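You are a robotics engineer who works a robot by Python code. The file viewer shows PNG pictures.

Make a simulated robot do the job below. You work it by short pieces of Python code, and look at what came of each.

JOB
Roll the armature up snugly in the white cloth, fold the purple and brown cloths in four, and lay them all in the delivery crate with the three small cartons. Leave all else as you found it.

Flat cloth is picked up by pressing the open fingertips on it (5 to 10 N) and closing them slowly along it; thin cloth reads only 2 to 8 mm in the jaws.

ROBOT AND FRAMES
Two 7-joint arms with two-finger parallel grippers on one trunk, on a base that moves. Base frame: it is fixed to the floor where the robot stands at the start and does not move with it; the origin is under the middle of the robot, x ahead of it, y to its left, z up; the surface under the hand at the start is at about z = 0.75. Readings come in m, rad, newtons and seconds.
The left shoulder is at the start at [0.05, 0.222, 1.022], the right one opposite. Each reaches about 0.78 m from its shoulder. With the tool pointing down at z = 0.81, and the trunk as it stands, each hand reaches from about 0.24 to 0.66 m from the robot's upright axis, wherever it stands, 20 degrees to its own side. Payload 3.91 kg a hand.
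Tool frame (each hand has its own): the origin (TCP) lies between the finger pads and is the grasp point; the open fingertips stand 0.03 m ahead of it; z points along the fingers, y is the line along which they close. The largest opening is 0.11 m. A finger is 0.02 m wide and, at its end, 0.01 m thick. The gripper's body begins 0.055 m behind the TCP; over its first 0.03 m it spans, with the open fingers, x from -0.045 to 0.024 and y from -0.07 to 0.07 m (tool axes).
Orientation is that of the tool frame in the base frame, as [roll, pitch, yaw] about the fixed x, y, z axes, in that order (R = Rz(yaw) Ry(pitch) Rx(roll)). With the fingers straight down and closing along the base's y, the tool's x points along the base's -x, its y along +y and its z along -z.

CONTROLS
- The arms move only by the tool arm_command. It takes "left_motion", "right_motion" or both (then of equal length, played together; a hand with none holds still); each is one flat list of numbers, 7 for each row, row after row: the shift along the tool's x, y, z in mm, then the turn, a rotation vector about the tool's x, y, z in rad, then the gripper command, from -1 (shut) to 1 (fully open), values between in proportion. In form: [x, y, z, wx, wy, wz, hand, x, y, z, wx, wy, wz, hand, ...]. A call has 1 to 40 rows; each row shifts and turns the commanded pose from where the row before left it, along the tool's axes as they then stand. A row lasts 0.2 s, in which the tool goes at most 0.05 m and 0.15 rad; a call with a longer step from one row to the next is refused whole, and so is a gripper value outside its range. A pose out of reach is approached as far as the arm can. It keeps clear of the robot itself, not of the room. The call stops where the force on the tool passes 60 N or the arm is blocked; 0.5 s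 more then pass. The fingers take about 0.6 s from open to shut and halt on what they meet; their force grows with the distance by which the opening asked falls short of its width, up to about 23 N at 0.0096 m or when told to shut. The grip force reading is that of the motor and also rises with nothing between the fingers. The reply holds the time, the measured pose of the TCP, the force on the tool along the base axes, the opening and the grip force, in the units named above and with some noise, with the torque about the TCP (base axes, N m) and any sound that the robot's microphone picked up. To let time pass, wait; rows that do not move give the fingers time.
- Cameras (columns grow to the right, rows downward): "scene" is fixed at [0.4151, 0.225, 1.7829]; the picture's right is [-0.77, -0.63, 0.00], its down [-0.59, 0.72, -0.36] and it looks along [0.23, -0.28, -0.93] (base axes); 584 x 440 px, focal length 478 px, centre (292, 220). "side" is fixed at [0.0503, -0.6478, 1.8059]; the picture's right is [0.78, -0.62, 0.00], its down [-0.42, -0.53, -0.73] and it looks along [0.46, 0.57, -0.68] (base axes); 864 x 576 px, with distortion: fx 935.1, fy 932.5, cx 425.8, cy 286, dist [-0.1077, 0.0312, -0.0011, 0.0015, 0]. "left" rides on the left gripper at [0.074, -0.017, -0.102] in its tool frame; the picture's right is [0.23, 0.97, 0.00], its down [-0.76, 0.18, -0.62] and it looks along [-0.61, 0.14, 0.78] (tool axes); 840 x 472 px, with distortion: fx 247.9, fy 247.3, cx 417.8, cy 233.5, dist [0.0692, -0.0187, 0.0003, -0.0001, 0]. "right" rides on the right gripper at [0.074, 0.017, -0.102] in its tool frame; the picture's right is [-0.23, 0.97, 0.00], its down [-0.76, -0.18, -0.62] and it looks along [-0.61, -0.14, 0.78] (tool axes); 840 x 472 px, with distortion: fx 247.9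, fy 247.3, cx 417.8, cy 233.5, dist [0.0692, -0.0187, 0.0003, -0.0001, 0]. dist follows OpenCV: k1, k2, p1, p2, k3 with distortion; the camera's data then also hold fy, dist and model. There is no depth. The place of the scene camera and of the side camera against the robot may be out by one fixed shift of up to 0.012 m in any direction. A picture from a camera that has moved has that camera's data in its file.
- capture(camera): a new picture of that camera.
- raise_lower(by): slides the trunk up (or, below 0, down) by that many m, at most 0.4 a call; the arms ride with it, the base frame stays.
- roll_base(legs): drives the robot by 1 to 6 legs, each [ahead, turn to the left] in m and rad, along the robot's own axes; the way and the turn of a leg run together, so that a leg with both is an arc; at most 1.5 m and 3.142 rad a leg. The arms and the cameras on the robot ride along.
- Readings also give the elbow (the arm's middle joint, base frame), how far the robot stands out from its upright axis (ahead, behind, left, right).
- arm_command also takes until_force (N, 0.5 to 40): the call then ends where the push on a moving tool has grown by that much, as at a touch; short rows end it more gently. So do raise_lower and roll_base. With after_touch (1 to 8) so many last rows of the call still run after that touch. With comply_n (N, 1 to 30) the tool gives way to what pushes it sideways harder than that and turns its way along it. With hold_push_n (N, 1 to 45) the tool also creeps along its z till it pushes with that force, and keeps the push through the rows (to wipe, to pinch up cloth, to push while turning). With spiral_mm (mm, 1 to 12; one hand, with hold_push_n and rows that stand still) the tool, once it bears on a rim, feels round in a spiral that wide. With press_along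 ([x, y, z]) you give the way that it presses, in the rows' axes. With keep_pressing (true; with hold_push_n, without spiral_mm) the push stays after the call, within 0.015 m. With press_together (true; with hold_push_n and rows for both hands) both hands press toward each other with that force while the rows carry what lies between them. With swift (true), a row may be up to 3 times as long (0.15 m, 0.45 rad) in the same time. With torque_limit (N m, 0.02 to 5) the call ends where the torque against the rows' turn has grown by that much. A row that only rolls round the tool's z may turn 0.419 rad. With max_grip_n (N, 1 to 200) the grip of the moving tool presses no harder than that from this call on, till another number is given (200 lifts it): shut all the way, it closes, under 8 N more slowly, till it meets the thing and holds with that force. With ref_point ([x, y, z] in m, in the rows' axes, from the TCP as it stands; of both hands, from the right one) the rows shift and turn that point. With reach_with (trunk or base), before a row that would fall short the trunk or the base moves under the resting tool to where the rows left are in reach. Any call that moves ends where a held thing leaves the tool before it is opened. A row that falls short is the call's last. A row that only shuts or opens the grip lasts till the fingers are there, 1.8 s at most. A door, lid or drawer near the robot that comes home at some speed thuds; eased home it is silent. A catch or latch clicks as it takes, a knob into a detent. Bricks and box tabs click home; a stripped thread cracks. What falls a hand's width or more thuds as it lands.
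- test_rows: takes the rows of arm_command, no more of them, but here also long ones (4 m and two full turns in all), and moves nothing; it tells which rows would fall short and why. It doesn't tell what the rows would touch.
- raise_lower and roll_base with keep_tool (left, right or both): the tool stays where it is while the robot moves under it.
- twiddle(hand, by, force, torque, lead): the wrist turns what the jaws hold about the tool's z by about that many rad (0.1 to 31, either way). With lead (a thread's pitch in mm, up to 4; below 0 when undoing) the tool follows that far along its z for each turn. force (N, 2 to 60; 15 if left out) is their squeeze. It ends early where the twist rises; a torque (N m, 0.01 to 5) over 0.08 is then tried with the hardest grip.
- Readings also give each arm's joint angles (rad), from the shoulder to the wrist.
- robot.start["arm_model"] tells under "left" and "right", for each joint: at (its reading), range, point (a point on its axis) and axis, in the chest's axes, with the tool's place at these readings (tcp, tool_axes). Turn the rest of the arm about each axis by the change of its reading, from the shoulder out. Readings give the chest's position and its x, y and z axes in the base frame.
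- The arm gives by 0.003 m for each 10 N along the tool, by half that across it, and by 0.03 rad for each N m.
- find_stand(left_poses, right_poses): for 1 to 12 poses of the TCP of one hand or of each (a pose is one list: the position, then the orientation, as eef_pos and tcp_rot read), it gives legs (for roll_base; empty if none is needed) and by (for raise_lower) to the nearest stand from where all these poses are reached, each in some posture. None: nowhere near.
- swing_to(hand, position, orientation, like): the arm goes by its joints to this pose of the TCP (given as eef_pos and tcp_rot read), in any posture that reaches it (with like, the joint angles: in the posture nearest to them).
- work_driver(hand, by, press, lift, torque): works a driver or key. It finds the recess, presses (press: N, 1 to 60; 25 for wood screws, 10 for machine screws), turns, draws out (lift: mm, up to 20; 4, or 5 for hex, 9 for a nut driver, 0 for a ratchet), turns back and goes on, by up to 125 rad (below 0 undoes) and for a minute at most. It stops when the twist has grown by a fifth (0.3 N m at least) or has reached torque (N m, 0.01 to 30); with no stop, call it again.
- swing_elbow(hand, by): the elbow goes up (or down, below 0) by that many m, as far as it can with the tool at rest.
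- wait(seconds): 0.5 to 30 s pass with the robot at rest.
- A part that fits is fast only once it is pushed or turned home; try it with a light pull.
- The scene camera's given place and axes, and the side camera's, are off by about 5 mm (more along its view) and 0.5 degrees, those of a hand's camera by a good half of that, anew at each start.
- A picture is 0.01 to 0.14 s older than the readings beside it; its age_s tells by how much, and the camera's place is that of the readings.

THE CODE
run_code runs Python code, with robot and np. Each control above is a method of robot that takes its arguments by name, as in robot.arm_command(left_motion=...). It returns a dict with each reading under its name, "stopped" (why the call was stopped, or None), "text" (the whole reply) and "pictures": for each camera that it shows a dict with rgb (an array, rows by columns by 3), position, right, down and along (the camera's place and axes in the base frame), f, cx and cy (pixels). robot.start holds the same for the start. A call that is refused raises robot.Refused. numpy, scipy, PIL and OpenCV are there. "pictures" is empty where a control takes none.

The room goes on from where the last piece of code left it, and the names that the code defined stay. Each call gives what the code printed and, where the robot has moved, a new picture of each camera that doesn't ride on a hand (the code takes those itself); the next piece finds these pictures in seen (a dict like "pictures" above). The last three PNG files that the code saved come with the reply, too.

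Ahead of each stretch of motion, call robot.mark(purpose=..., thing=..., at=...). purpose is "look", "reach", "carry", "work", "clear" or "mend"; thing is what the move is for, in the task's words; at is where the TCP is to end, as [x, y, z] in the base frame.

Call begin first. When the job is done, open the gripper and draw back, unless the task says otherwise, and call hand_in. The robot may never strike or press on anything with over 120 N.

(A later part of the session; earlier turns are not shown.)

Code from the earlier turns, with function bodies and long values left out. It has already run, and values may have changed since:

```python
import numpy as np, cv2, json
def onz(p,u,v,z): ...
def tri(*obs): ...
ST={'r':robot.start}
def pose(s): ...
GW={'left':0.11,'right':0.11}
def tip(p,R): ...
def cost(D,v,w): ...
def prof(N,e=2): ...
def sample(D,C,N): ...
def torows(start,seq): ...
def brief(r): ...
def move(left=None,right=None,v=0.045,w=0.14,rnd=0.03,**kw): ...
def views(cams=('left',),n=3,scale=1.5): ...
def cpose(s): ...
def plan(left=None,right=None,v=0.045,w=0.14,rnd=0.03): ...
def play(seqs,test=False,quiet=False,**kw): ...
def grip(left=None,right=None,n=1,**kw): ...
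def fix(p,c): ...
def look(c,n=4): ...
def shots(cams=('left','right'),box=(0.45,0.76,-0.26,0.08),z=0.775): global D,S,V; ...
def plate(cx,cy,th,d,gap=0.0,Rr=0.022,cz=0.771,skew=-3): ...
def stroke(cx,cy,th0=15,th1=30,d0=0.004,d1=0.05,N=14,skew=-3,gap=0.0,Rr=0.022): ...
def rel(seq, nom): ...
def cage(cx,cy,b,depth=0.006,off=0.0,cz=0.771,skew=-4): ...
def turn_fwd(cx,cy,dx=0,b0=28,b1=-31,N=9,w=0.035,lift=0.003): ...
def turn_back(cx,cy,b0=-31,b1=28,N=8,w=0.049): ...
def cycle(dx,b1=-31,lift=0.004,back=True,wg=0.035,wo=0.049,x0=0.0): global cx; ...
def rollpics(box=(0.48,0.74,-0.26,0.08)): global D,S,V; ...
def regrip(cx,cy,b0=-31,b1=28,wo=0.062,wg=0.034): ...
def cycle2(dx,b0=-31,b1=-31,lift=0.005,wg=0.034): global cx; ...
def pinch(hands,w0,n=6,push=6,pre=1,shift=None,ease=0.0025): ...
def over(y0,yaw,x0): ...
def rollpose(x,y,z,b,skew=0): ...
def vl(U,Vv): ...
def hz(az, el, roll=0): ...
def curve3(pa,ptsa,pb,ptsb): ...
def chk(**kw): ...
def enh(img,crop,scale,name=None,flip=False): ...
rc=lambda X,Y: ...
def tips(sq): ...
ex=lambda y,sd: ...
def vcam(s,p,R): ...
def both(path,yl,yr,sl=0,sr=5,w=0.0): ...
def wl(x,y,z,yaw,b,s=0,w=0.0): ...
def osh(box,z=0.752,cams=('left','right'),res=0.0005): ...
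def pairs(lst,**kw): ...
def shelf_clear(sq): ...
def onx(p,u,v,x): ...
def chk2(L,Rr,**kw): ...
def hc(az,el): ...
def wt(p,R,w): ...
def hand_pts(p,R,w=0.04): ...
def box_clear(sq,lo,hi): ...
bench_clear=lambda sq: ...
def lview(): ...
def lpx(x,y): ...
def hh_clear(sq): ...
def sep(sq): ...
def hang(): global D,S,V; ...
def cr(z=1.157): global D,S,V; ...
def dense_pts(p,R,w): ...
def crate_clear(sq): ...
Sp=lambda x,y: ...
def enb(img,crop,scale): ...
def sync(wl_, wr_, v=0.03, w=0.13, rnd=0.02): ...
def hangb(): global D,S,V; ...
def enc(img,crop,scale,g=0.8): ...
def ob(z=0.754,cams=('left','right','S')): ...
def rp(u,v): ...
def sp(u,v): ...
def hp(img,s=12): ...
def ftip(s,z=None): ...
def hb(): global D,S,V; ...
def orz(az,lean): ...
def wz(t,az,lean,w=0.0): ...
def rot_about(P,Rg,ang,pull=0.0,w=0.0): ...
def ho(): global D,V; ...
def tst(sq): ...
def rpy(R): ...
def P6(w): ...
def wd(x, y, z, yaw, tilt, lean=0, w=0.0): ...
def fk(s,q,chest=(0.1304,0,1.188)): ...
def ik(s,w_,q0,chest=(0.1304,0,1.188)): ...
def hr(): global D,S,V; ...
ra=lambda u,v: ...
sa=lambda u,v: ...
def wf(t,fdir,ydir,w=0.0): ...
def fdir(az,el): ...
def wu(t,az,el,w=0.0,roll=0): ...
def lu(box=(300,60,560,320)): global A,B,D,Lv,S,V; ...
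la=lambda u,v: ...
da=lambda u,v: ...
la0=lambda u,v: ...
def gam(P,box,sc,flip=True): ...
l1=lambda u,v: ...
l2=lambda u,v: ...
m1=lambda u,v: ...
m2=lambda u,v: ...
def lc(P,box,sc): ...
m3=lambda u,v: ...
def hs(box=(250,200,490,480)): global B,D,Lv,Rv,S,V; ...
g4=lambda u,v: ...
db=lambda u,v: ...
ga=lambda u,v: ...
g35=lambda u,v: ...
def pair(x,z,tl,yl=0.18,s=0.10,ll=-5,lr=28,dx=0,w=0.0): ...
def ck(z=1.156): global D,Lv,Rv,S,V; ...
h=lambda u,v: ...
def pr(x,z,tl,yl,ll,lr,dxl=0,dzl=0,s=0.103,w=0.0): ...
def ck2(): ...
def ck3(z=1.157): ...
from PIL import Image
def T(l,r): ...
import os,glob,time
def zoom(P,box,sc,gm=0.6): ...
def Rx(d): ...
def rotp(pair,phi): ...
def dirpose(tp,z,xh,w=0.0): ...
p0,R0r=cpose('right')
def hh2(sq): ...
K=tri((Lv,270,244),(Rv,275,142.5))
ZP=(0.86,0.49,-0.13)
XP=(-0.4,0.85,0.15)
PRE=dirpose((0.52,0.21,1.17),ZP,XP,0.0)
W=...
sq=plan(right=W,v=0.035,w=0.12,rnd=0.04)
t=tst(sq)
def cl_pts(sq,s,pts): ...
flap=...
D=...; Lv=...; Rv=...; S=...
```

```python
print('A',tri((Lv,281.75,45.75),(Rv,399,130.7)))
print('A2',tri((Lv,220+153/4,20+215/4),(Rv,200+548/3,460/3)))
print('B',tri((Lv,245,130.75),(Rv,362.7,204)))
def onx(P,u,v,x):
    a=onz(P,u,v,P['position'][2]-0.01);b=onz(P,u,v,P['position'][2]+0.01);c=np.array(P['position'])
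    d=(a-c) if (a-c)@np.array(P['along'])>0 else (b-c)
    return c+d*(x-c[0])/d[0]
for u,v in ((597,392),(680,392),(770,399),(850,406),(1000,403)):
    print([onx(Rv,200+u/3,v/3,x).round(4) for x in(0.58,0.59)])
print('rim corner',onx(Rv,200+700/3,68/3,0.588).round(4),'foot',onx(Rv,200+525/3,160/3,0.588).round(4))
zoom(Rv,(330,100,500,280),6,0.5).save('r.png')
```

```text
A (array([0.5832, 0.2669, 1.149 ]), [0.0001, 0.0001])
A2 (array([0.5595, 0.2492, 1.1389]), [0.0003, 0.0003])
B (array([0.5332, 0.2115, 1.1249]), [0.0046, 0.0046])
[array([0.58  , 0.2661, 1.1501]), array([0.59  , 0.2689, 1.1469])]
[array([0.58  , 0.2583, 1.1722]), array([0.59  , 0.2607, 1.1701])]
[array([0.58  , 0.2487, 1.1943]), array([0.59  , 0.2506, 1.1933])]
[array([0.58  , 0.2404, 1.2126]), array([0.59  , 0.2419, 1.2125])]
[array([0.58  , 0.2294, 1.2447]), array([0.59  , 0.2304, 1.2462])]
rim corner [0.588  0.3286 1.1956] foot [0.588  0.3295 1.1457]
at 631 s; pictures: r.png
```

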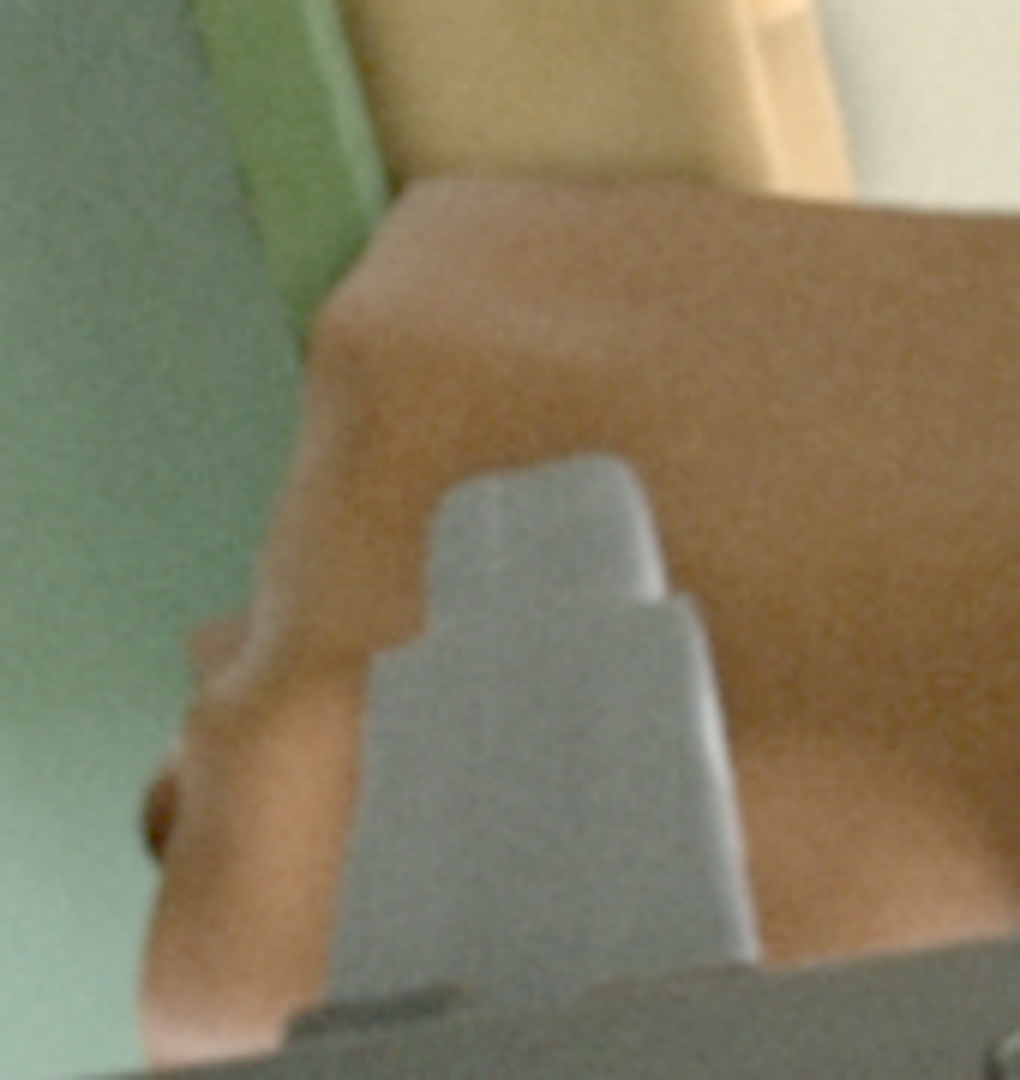

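```python
ZP=(0.85,0.51,-0.13)
N1=dirpose((0.545,0.248,1.169),ZP,XP,0.0);N2=dirpose((0.568,0.25,1.169),ZP,XP,0.0);N3=dirpose((0.59,0.25,1.169),ZP,XP,0.0)
sq=plan(right=[N1,N2,N3],v=0.02,w=0.1,rnd=0.015)
t=tst(sq);print(t,hh2(sq),cl_pts(sq,'right',flap))
if 'every row' in t:
    robot.mark(purpose='mend',thing='brown cloth',at=N2[0].round(3).tolist())
    move(right=[N1,N2],v=0.02,w=0.1,rnd=0.015,quiet=True)
    r=move(right=[N3],v=0.003,until_force=5)
    print('tips',(pose('right')[0]+0.03*pose('right')[1][:,2]).round(4))
    Lv=look('left',2);Rv=look('right',3)
    zoom(Lv,(200,0,460,280),4).save('l.png');zoom(Rv,(280,50,780,330),3).save('r.png')
```

```text
7 rows: every row is in reach 0.059 0.002
left [0.5329 0.1754 1.3392] z [ 0.75  0.1  -0.66] x [0.14 0.94 0.3 ] w 0.0023 g 23.2 F [-1.2, 1.8, -2.2] el [0.329, 0.418, 1.357] q [2.414, 0.782, -1.48, 1.988, 1.566, -1.742, -0.698]
right [0.556  0.2342 1.1726] z [ 0.85  0.5  -0.13] x [-0.48  0.86  0.16] w 0.0 g 18.0 F [-0.1, -1.3, -3.2] el [0.422, -0.117, 1.328] q [2.122, -0.298, -1.916, 1.688, -2.667, 1.197, 0.665]
t 635.1 stopped stopped in row 8 (right hand): the force on the tool changed by as much as was asked; the commanded pose now lies on the row's line, as far along as the tool got chest [0.1304, 0.0, 1.1879] ["right joints allow a turn about the tool's z of: [2.618, -0.349]", "stopped in row 8 (right hand): the force on the tool changed by as much as was asked; the commanded pose now lies on the row's line, as far along as the tool got"]
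tips [0.5816 0.2493 1.1688]
at 636 s; pictures: scene, side, l.png, r.png
```

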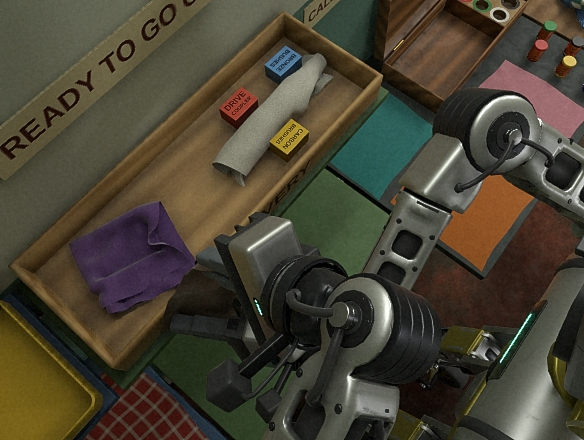

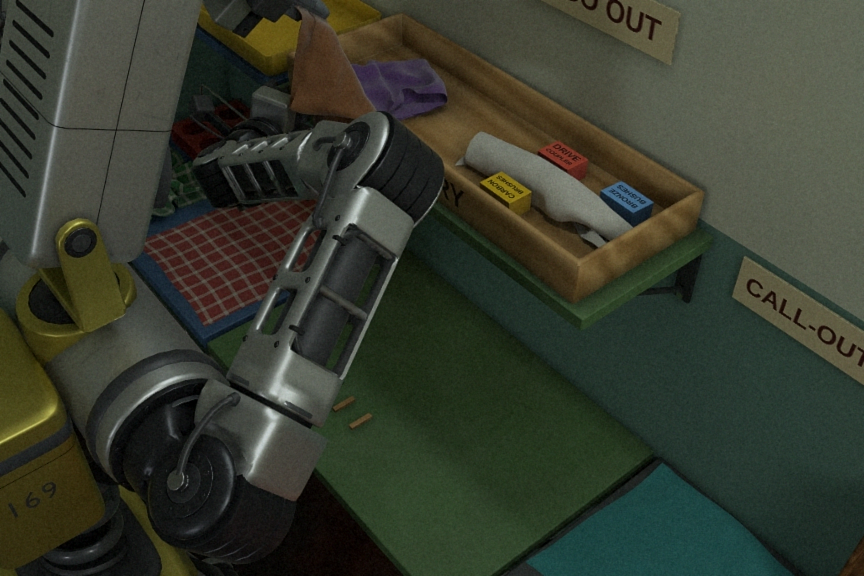

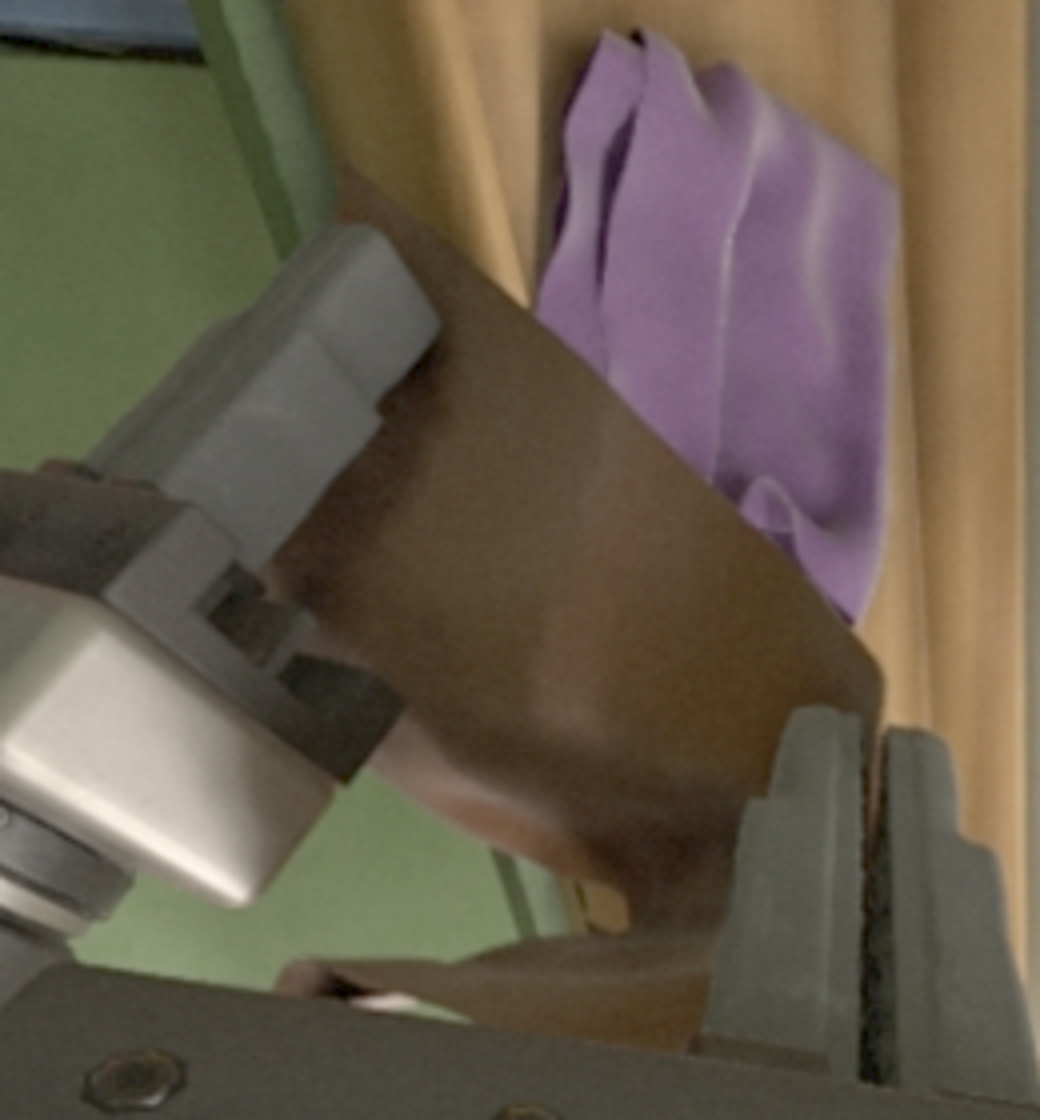

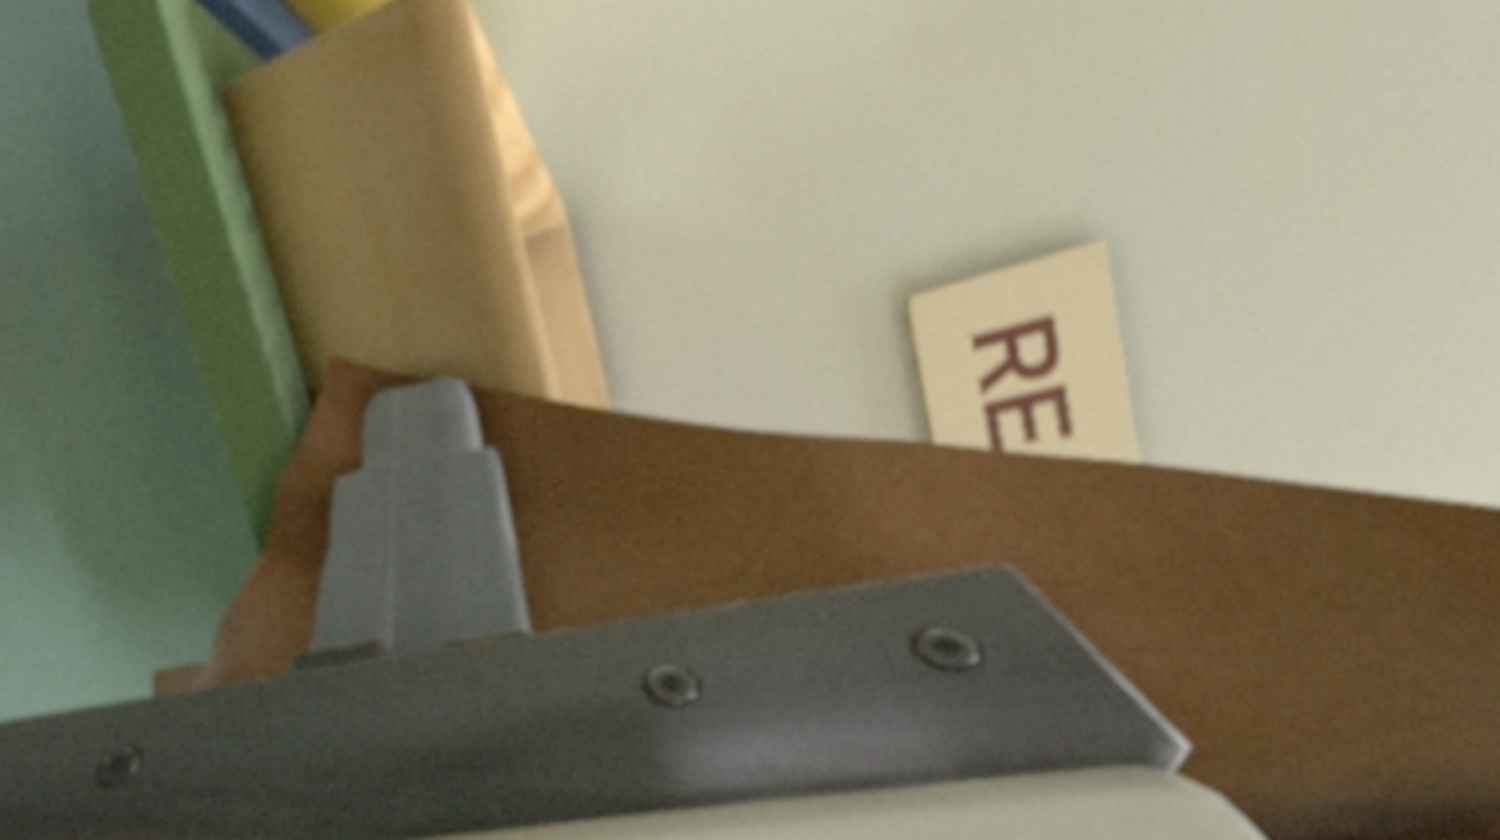

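```python
S0=look('scene',3);D0=look('side',4)
p,R_=pose('right')
robot.mark(purpose='mend',thing='brown cloth',at=(p+[0.002,0,0]).round(3).tolist())
r=play({'right':[(p+np.array([0.0018,0,0]),R_,0.0)]*3})
print('tips',(pose('right')[0]+0.03*pose('right')[1][:,2]).round(4))
S=look('scene',3);D=look('side',4)
Image.fromarray(np.hstack([np.array(zoom(D0,(270,0,450,130),5)),np.array(zoom(D,(270,0,450,130),5))])).save('a.png')
```

```text
left [0.5329 0.1754 1.3392] z [ 0.75  0.1  -0.66] x [0.14 0.94 0.3 ] w 0.0023 g 22.8 F [-1.1, 1.9, -2.2] el [0.329, 0.418, 1.357] q [2.414, 0.782, -1.48, 1.988, 1.566, -1.742, -0.698]
right [0.5577 0.2345 1.1726] z [ 0.85  0.51 -0.13] x [-0.48  0.86  0.16] w 0.0 g 18.4 F [0.3, -1.9, -2.8] el [0.422, -0.117, 1.328] q [2.121, -0.297, -1.918, 1.682, -2.669, 1.192, 0.663]
t 636.7 stopped None chest [0.1304, 0.0, 1.1879] ["right joints allow a turn about the tool's z of: [2.618, -0.349]"]
tips [0.5833 0.2497 1.1688]
at 637 s; pictures: scene, side, a.png
```

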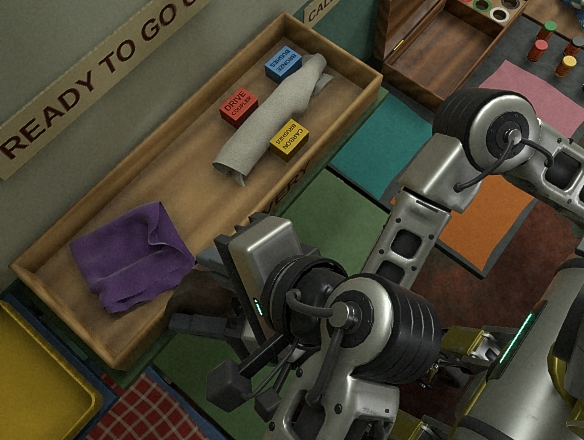

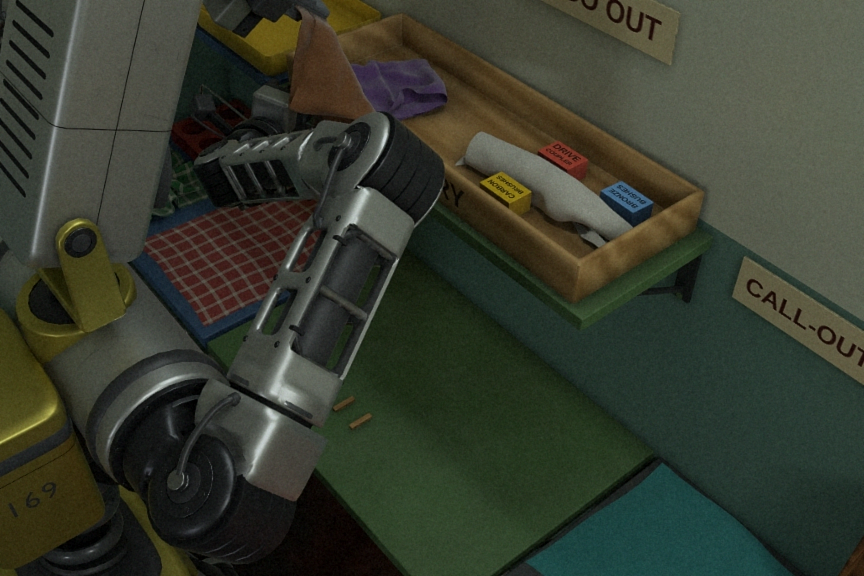

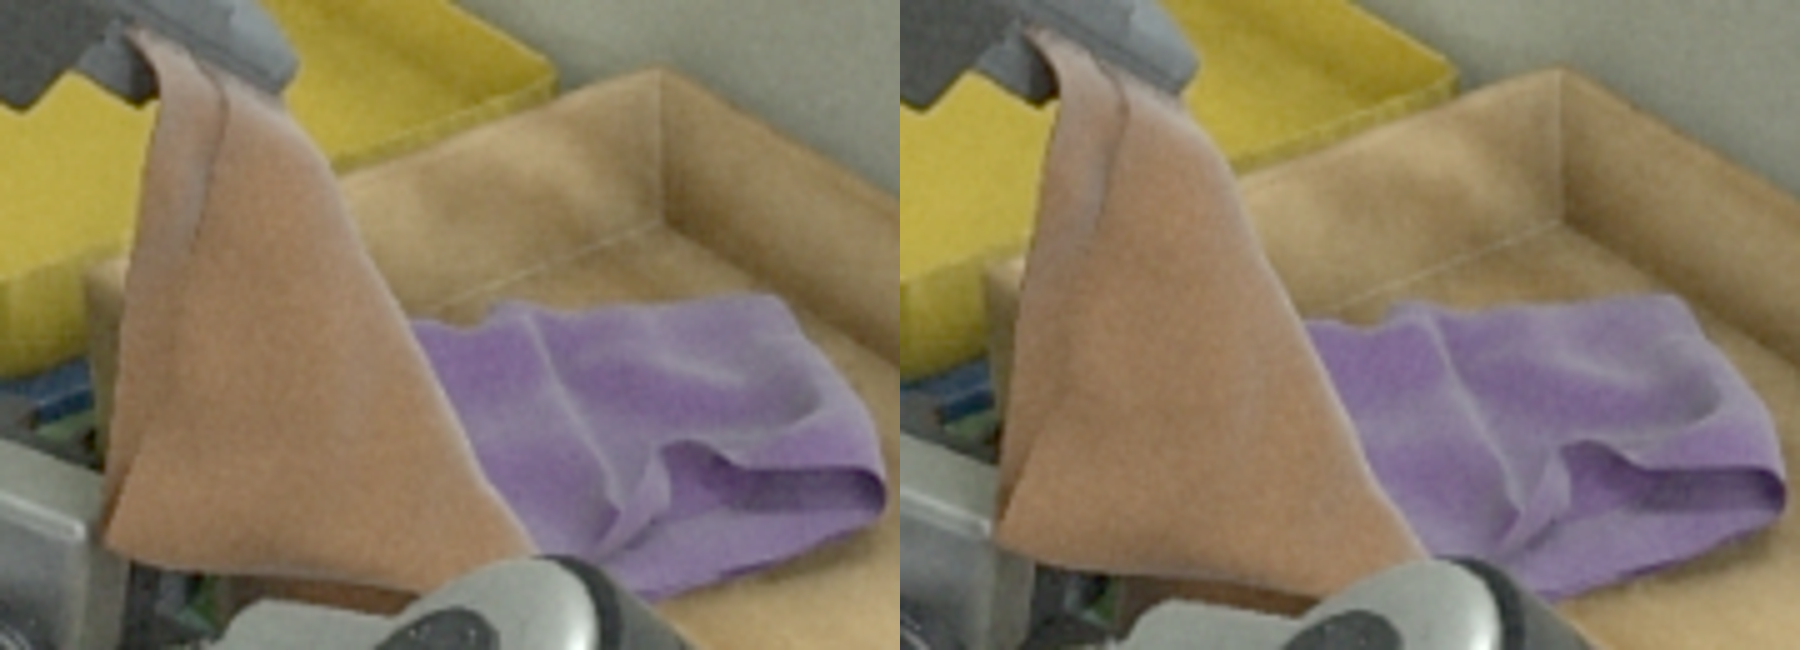

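```python
p,R_=cpose('right')
r=play({'right':[(p+np.array([0.002,0,0]),R_,0.0)]*4},quiet=True)
print('tips',(pose('right')[0]+0.03*pose('right')[1][:,2]).round(4),r['right_ft_force'])
D=look('side',4);Rv=look('right',2);Lv=look('left',2)
Image.fromarray(np.hstack([np.array(zoom(D0,(270,0,450,130),5)),np.array(zoom(D,(270,0,450,130),5))])).save('a.png')
zoom(Lv,(200,0,460,280),3).save('l.png')
```

```text
tips [0.5839 0.2496 1.1687] [-2.7, -1.9, -3.6]
at 638 s; pictures: scene, side, a.png, l.png
```

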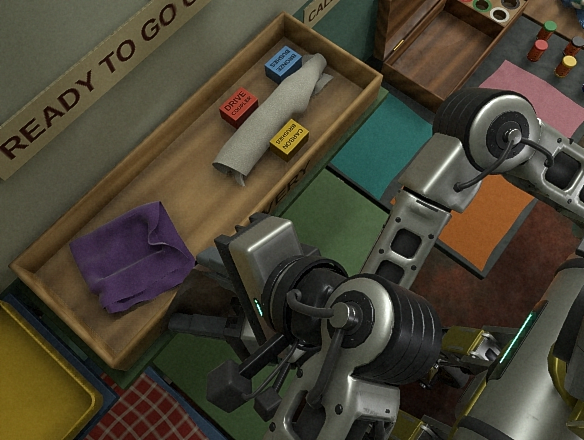

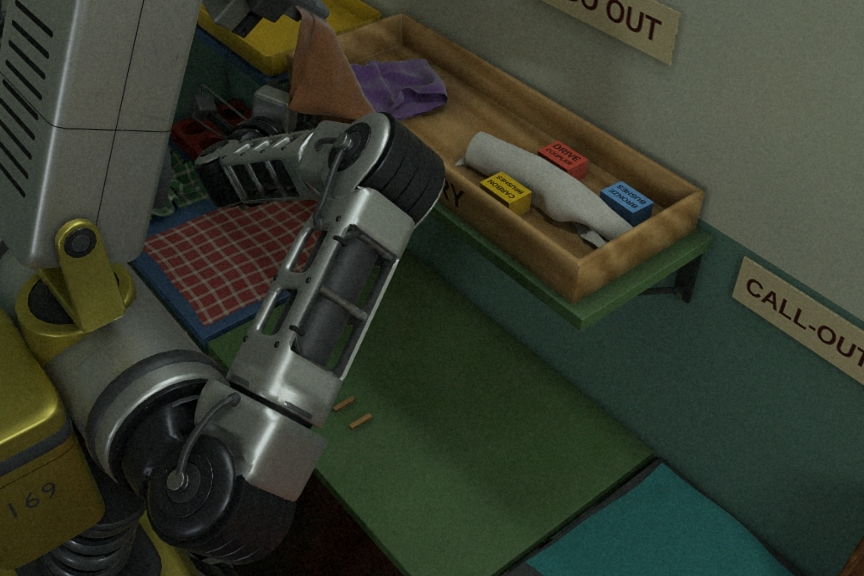

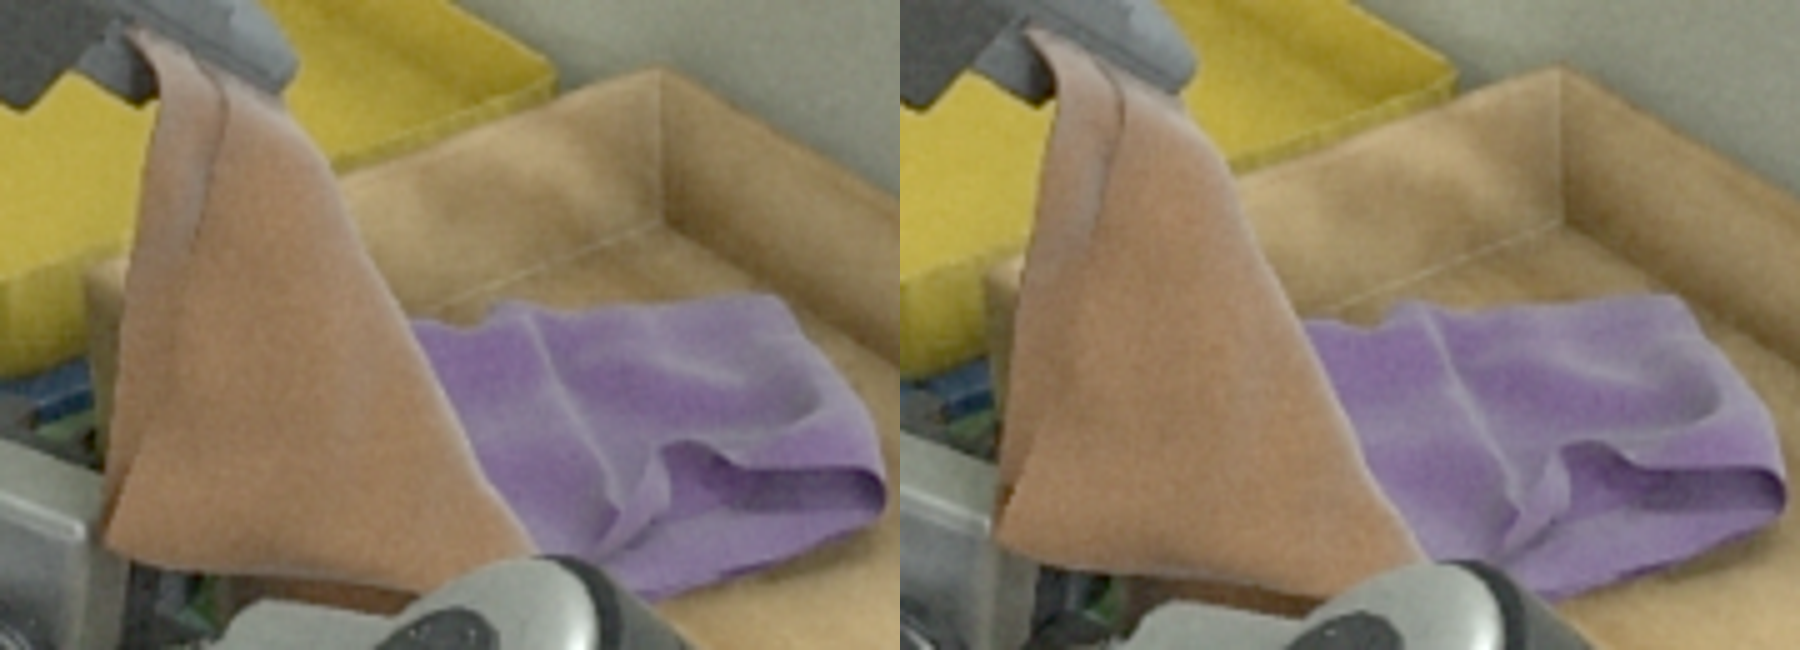

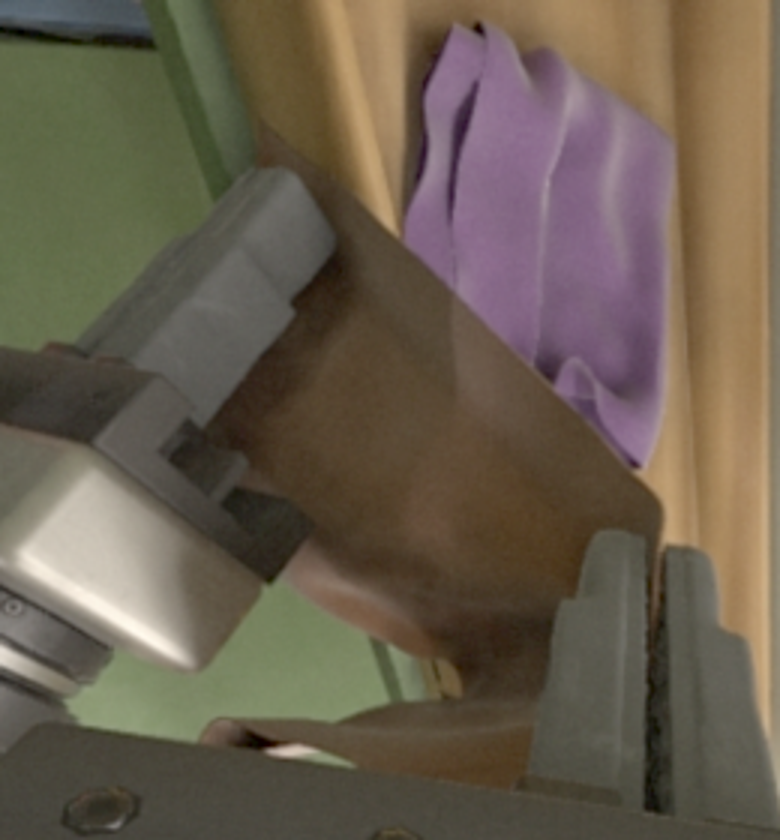

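```python
p,R_=cpose('right')
r=play({'right':[(p+np.array([0.0012,0,0]),R_,0.0)]*2},quiet=True)
print('tips',(pose('right')[0]+0.03*pose('right')[1][:,2]).round(4),r['right_ft_force'])
pl,Rl=cpose('left');dirp=np.array([-0.25,-0.41,0.877]);dirp/=np.linalg.norm(dirp)
robot.mark(purpose='work',thing='brown cloth',at=(pl+0.012*dirp).round(3).tolist())
r=play({'left':[(pl,Rl,0.0)]*2+[(pl+dirp*0.002*i,Rl,0.0) for i in range(1,7)]},max_grip_n=2)
def sl():
    global D,Rv,Lv
    D=look('side',4);Rv=look('right',2);Lv=look('left',2)
    Image.fromarray(np.hstack([np.array(zoom(D0,(270,0,380,130),7)),np.array(zoom(D,(270,0,380,130),7))])).save('a.png')
    zoom(Lv,(200,0,460,280),3).save('l.png');zoom(Rv,(280,50,780,330),2).save('r.png')
sl()
```

```text
tips [0.5843 0.2497 1.1685] [-3.4, -1.9, -2.7]
left [0.5301 0.171  1.3494] z [ 0.75  0.1  -0.66] x [0.14 0.94 0.3 ] w 0.0026 g 2.8 F [0.0, 3.6, -6.3] el [0.33, 0.412, 1.363] q [2.428, 0.756, -1.47, 1.953, 1.581, -1.761, -0.705]
right [0.5597 0.2341 1.1737] z [ 0.85  0.5  -0.12] x [-0.48  0.86  0.16] w 0.0 g 18.3 F [-2.2, -2.0, -1.8] el [0.422, -0.118, 1.328] q [2.119, -0.293, -1.92, 1.679, -2.676, 1.189, 0.663]
t 640.2 stopped None chest [0.1301, 0.0001, 1.1879] ["left joints allow a turn about the tool's z of: [2.269, -3.665]"]
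at 641 s; pictures: scene, side, a.png, l.png, r.png
```

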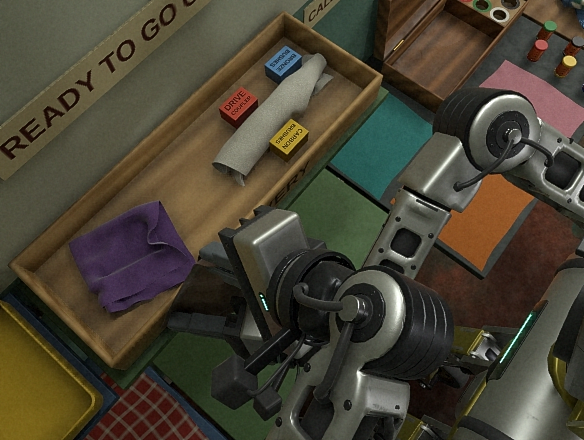

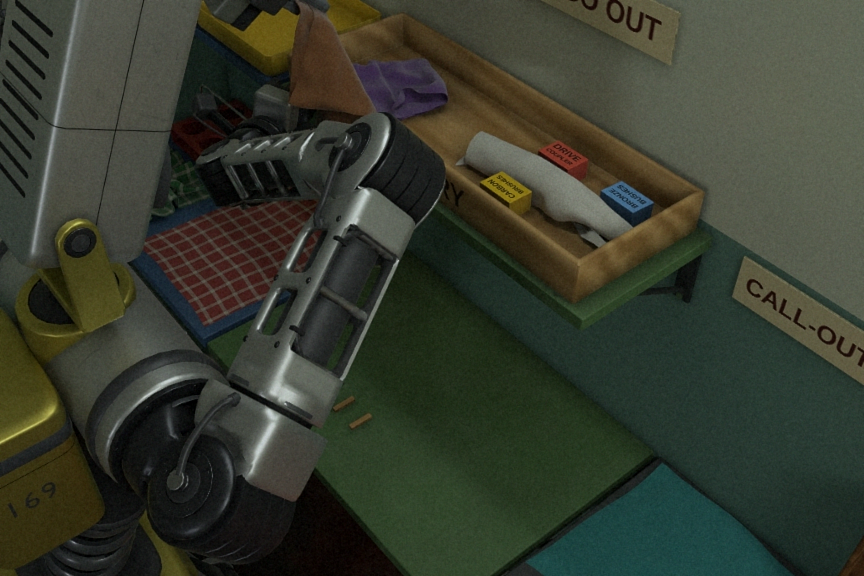

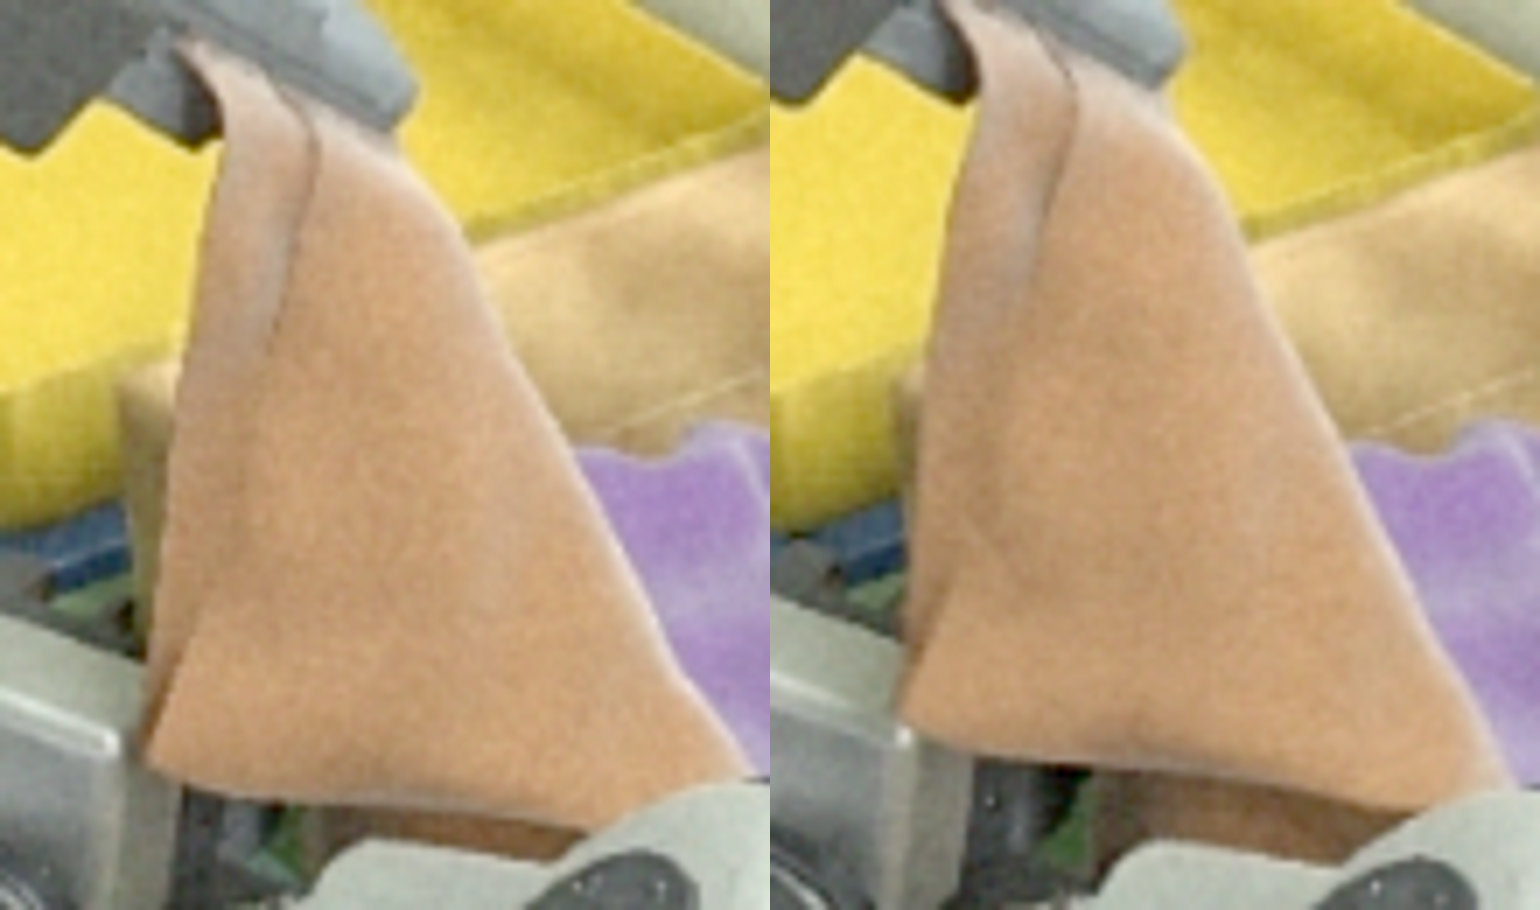

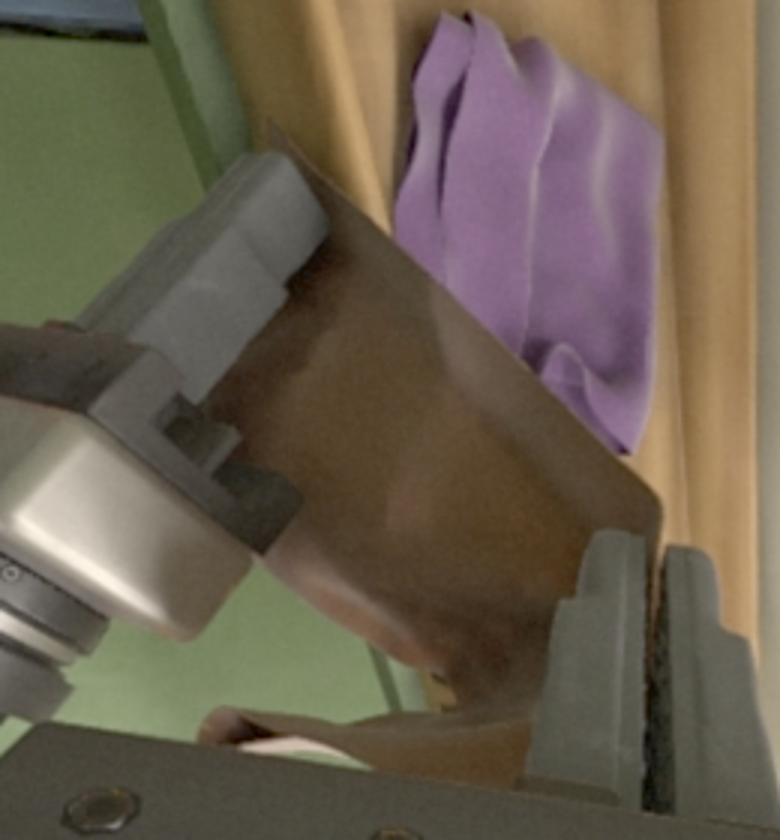

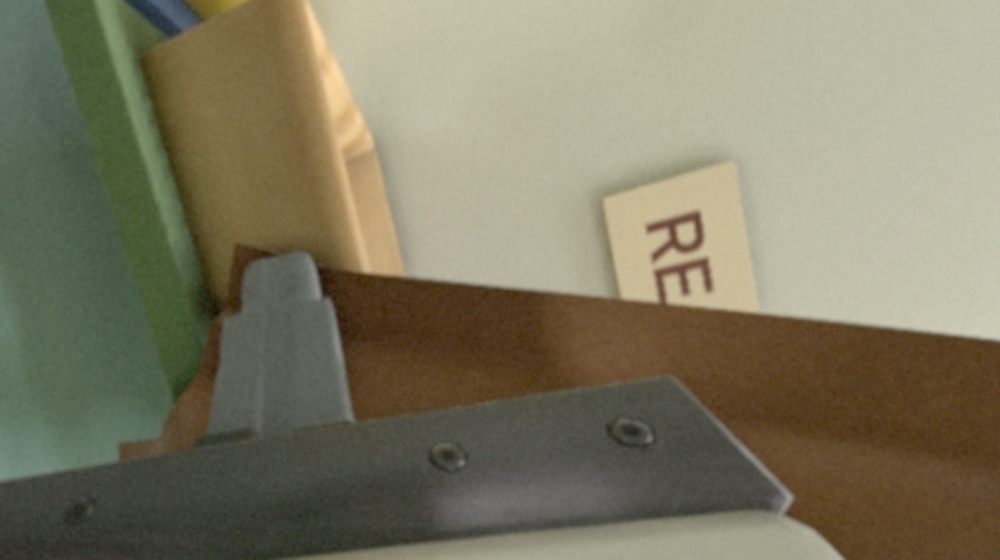

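```python
S=look('scene',4)
zoom(Rv,(280,0,620,260),4).save('r.png')
Image.fromarray(np.hstack([np.array(zoom(S,(0,130,130,390),4)),np.array(zoom(D,(260,0,460,130),8))[:, :1200]])).save('a.png')
Lf=look('left',2);zoom(Lf,(200,0,560,200),4).save('l.png')
```

```text
at 641 s; pictures: r.png, a.png, l.png
```

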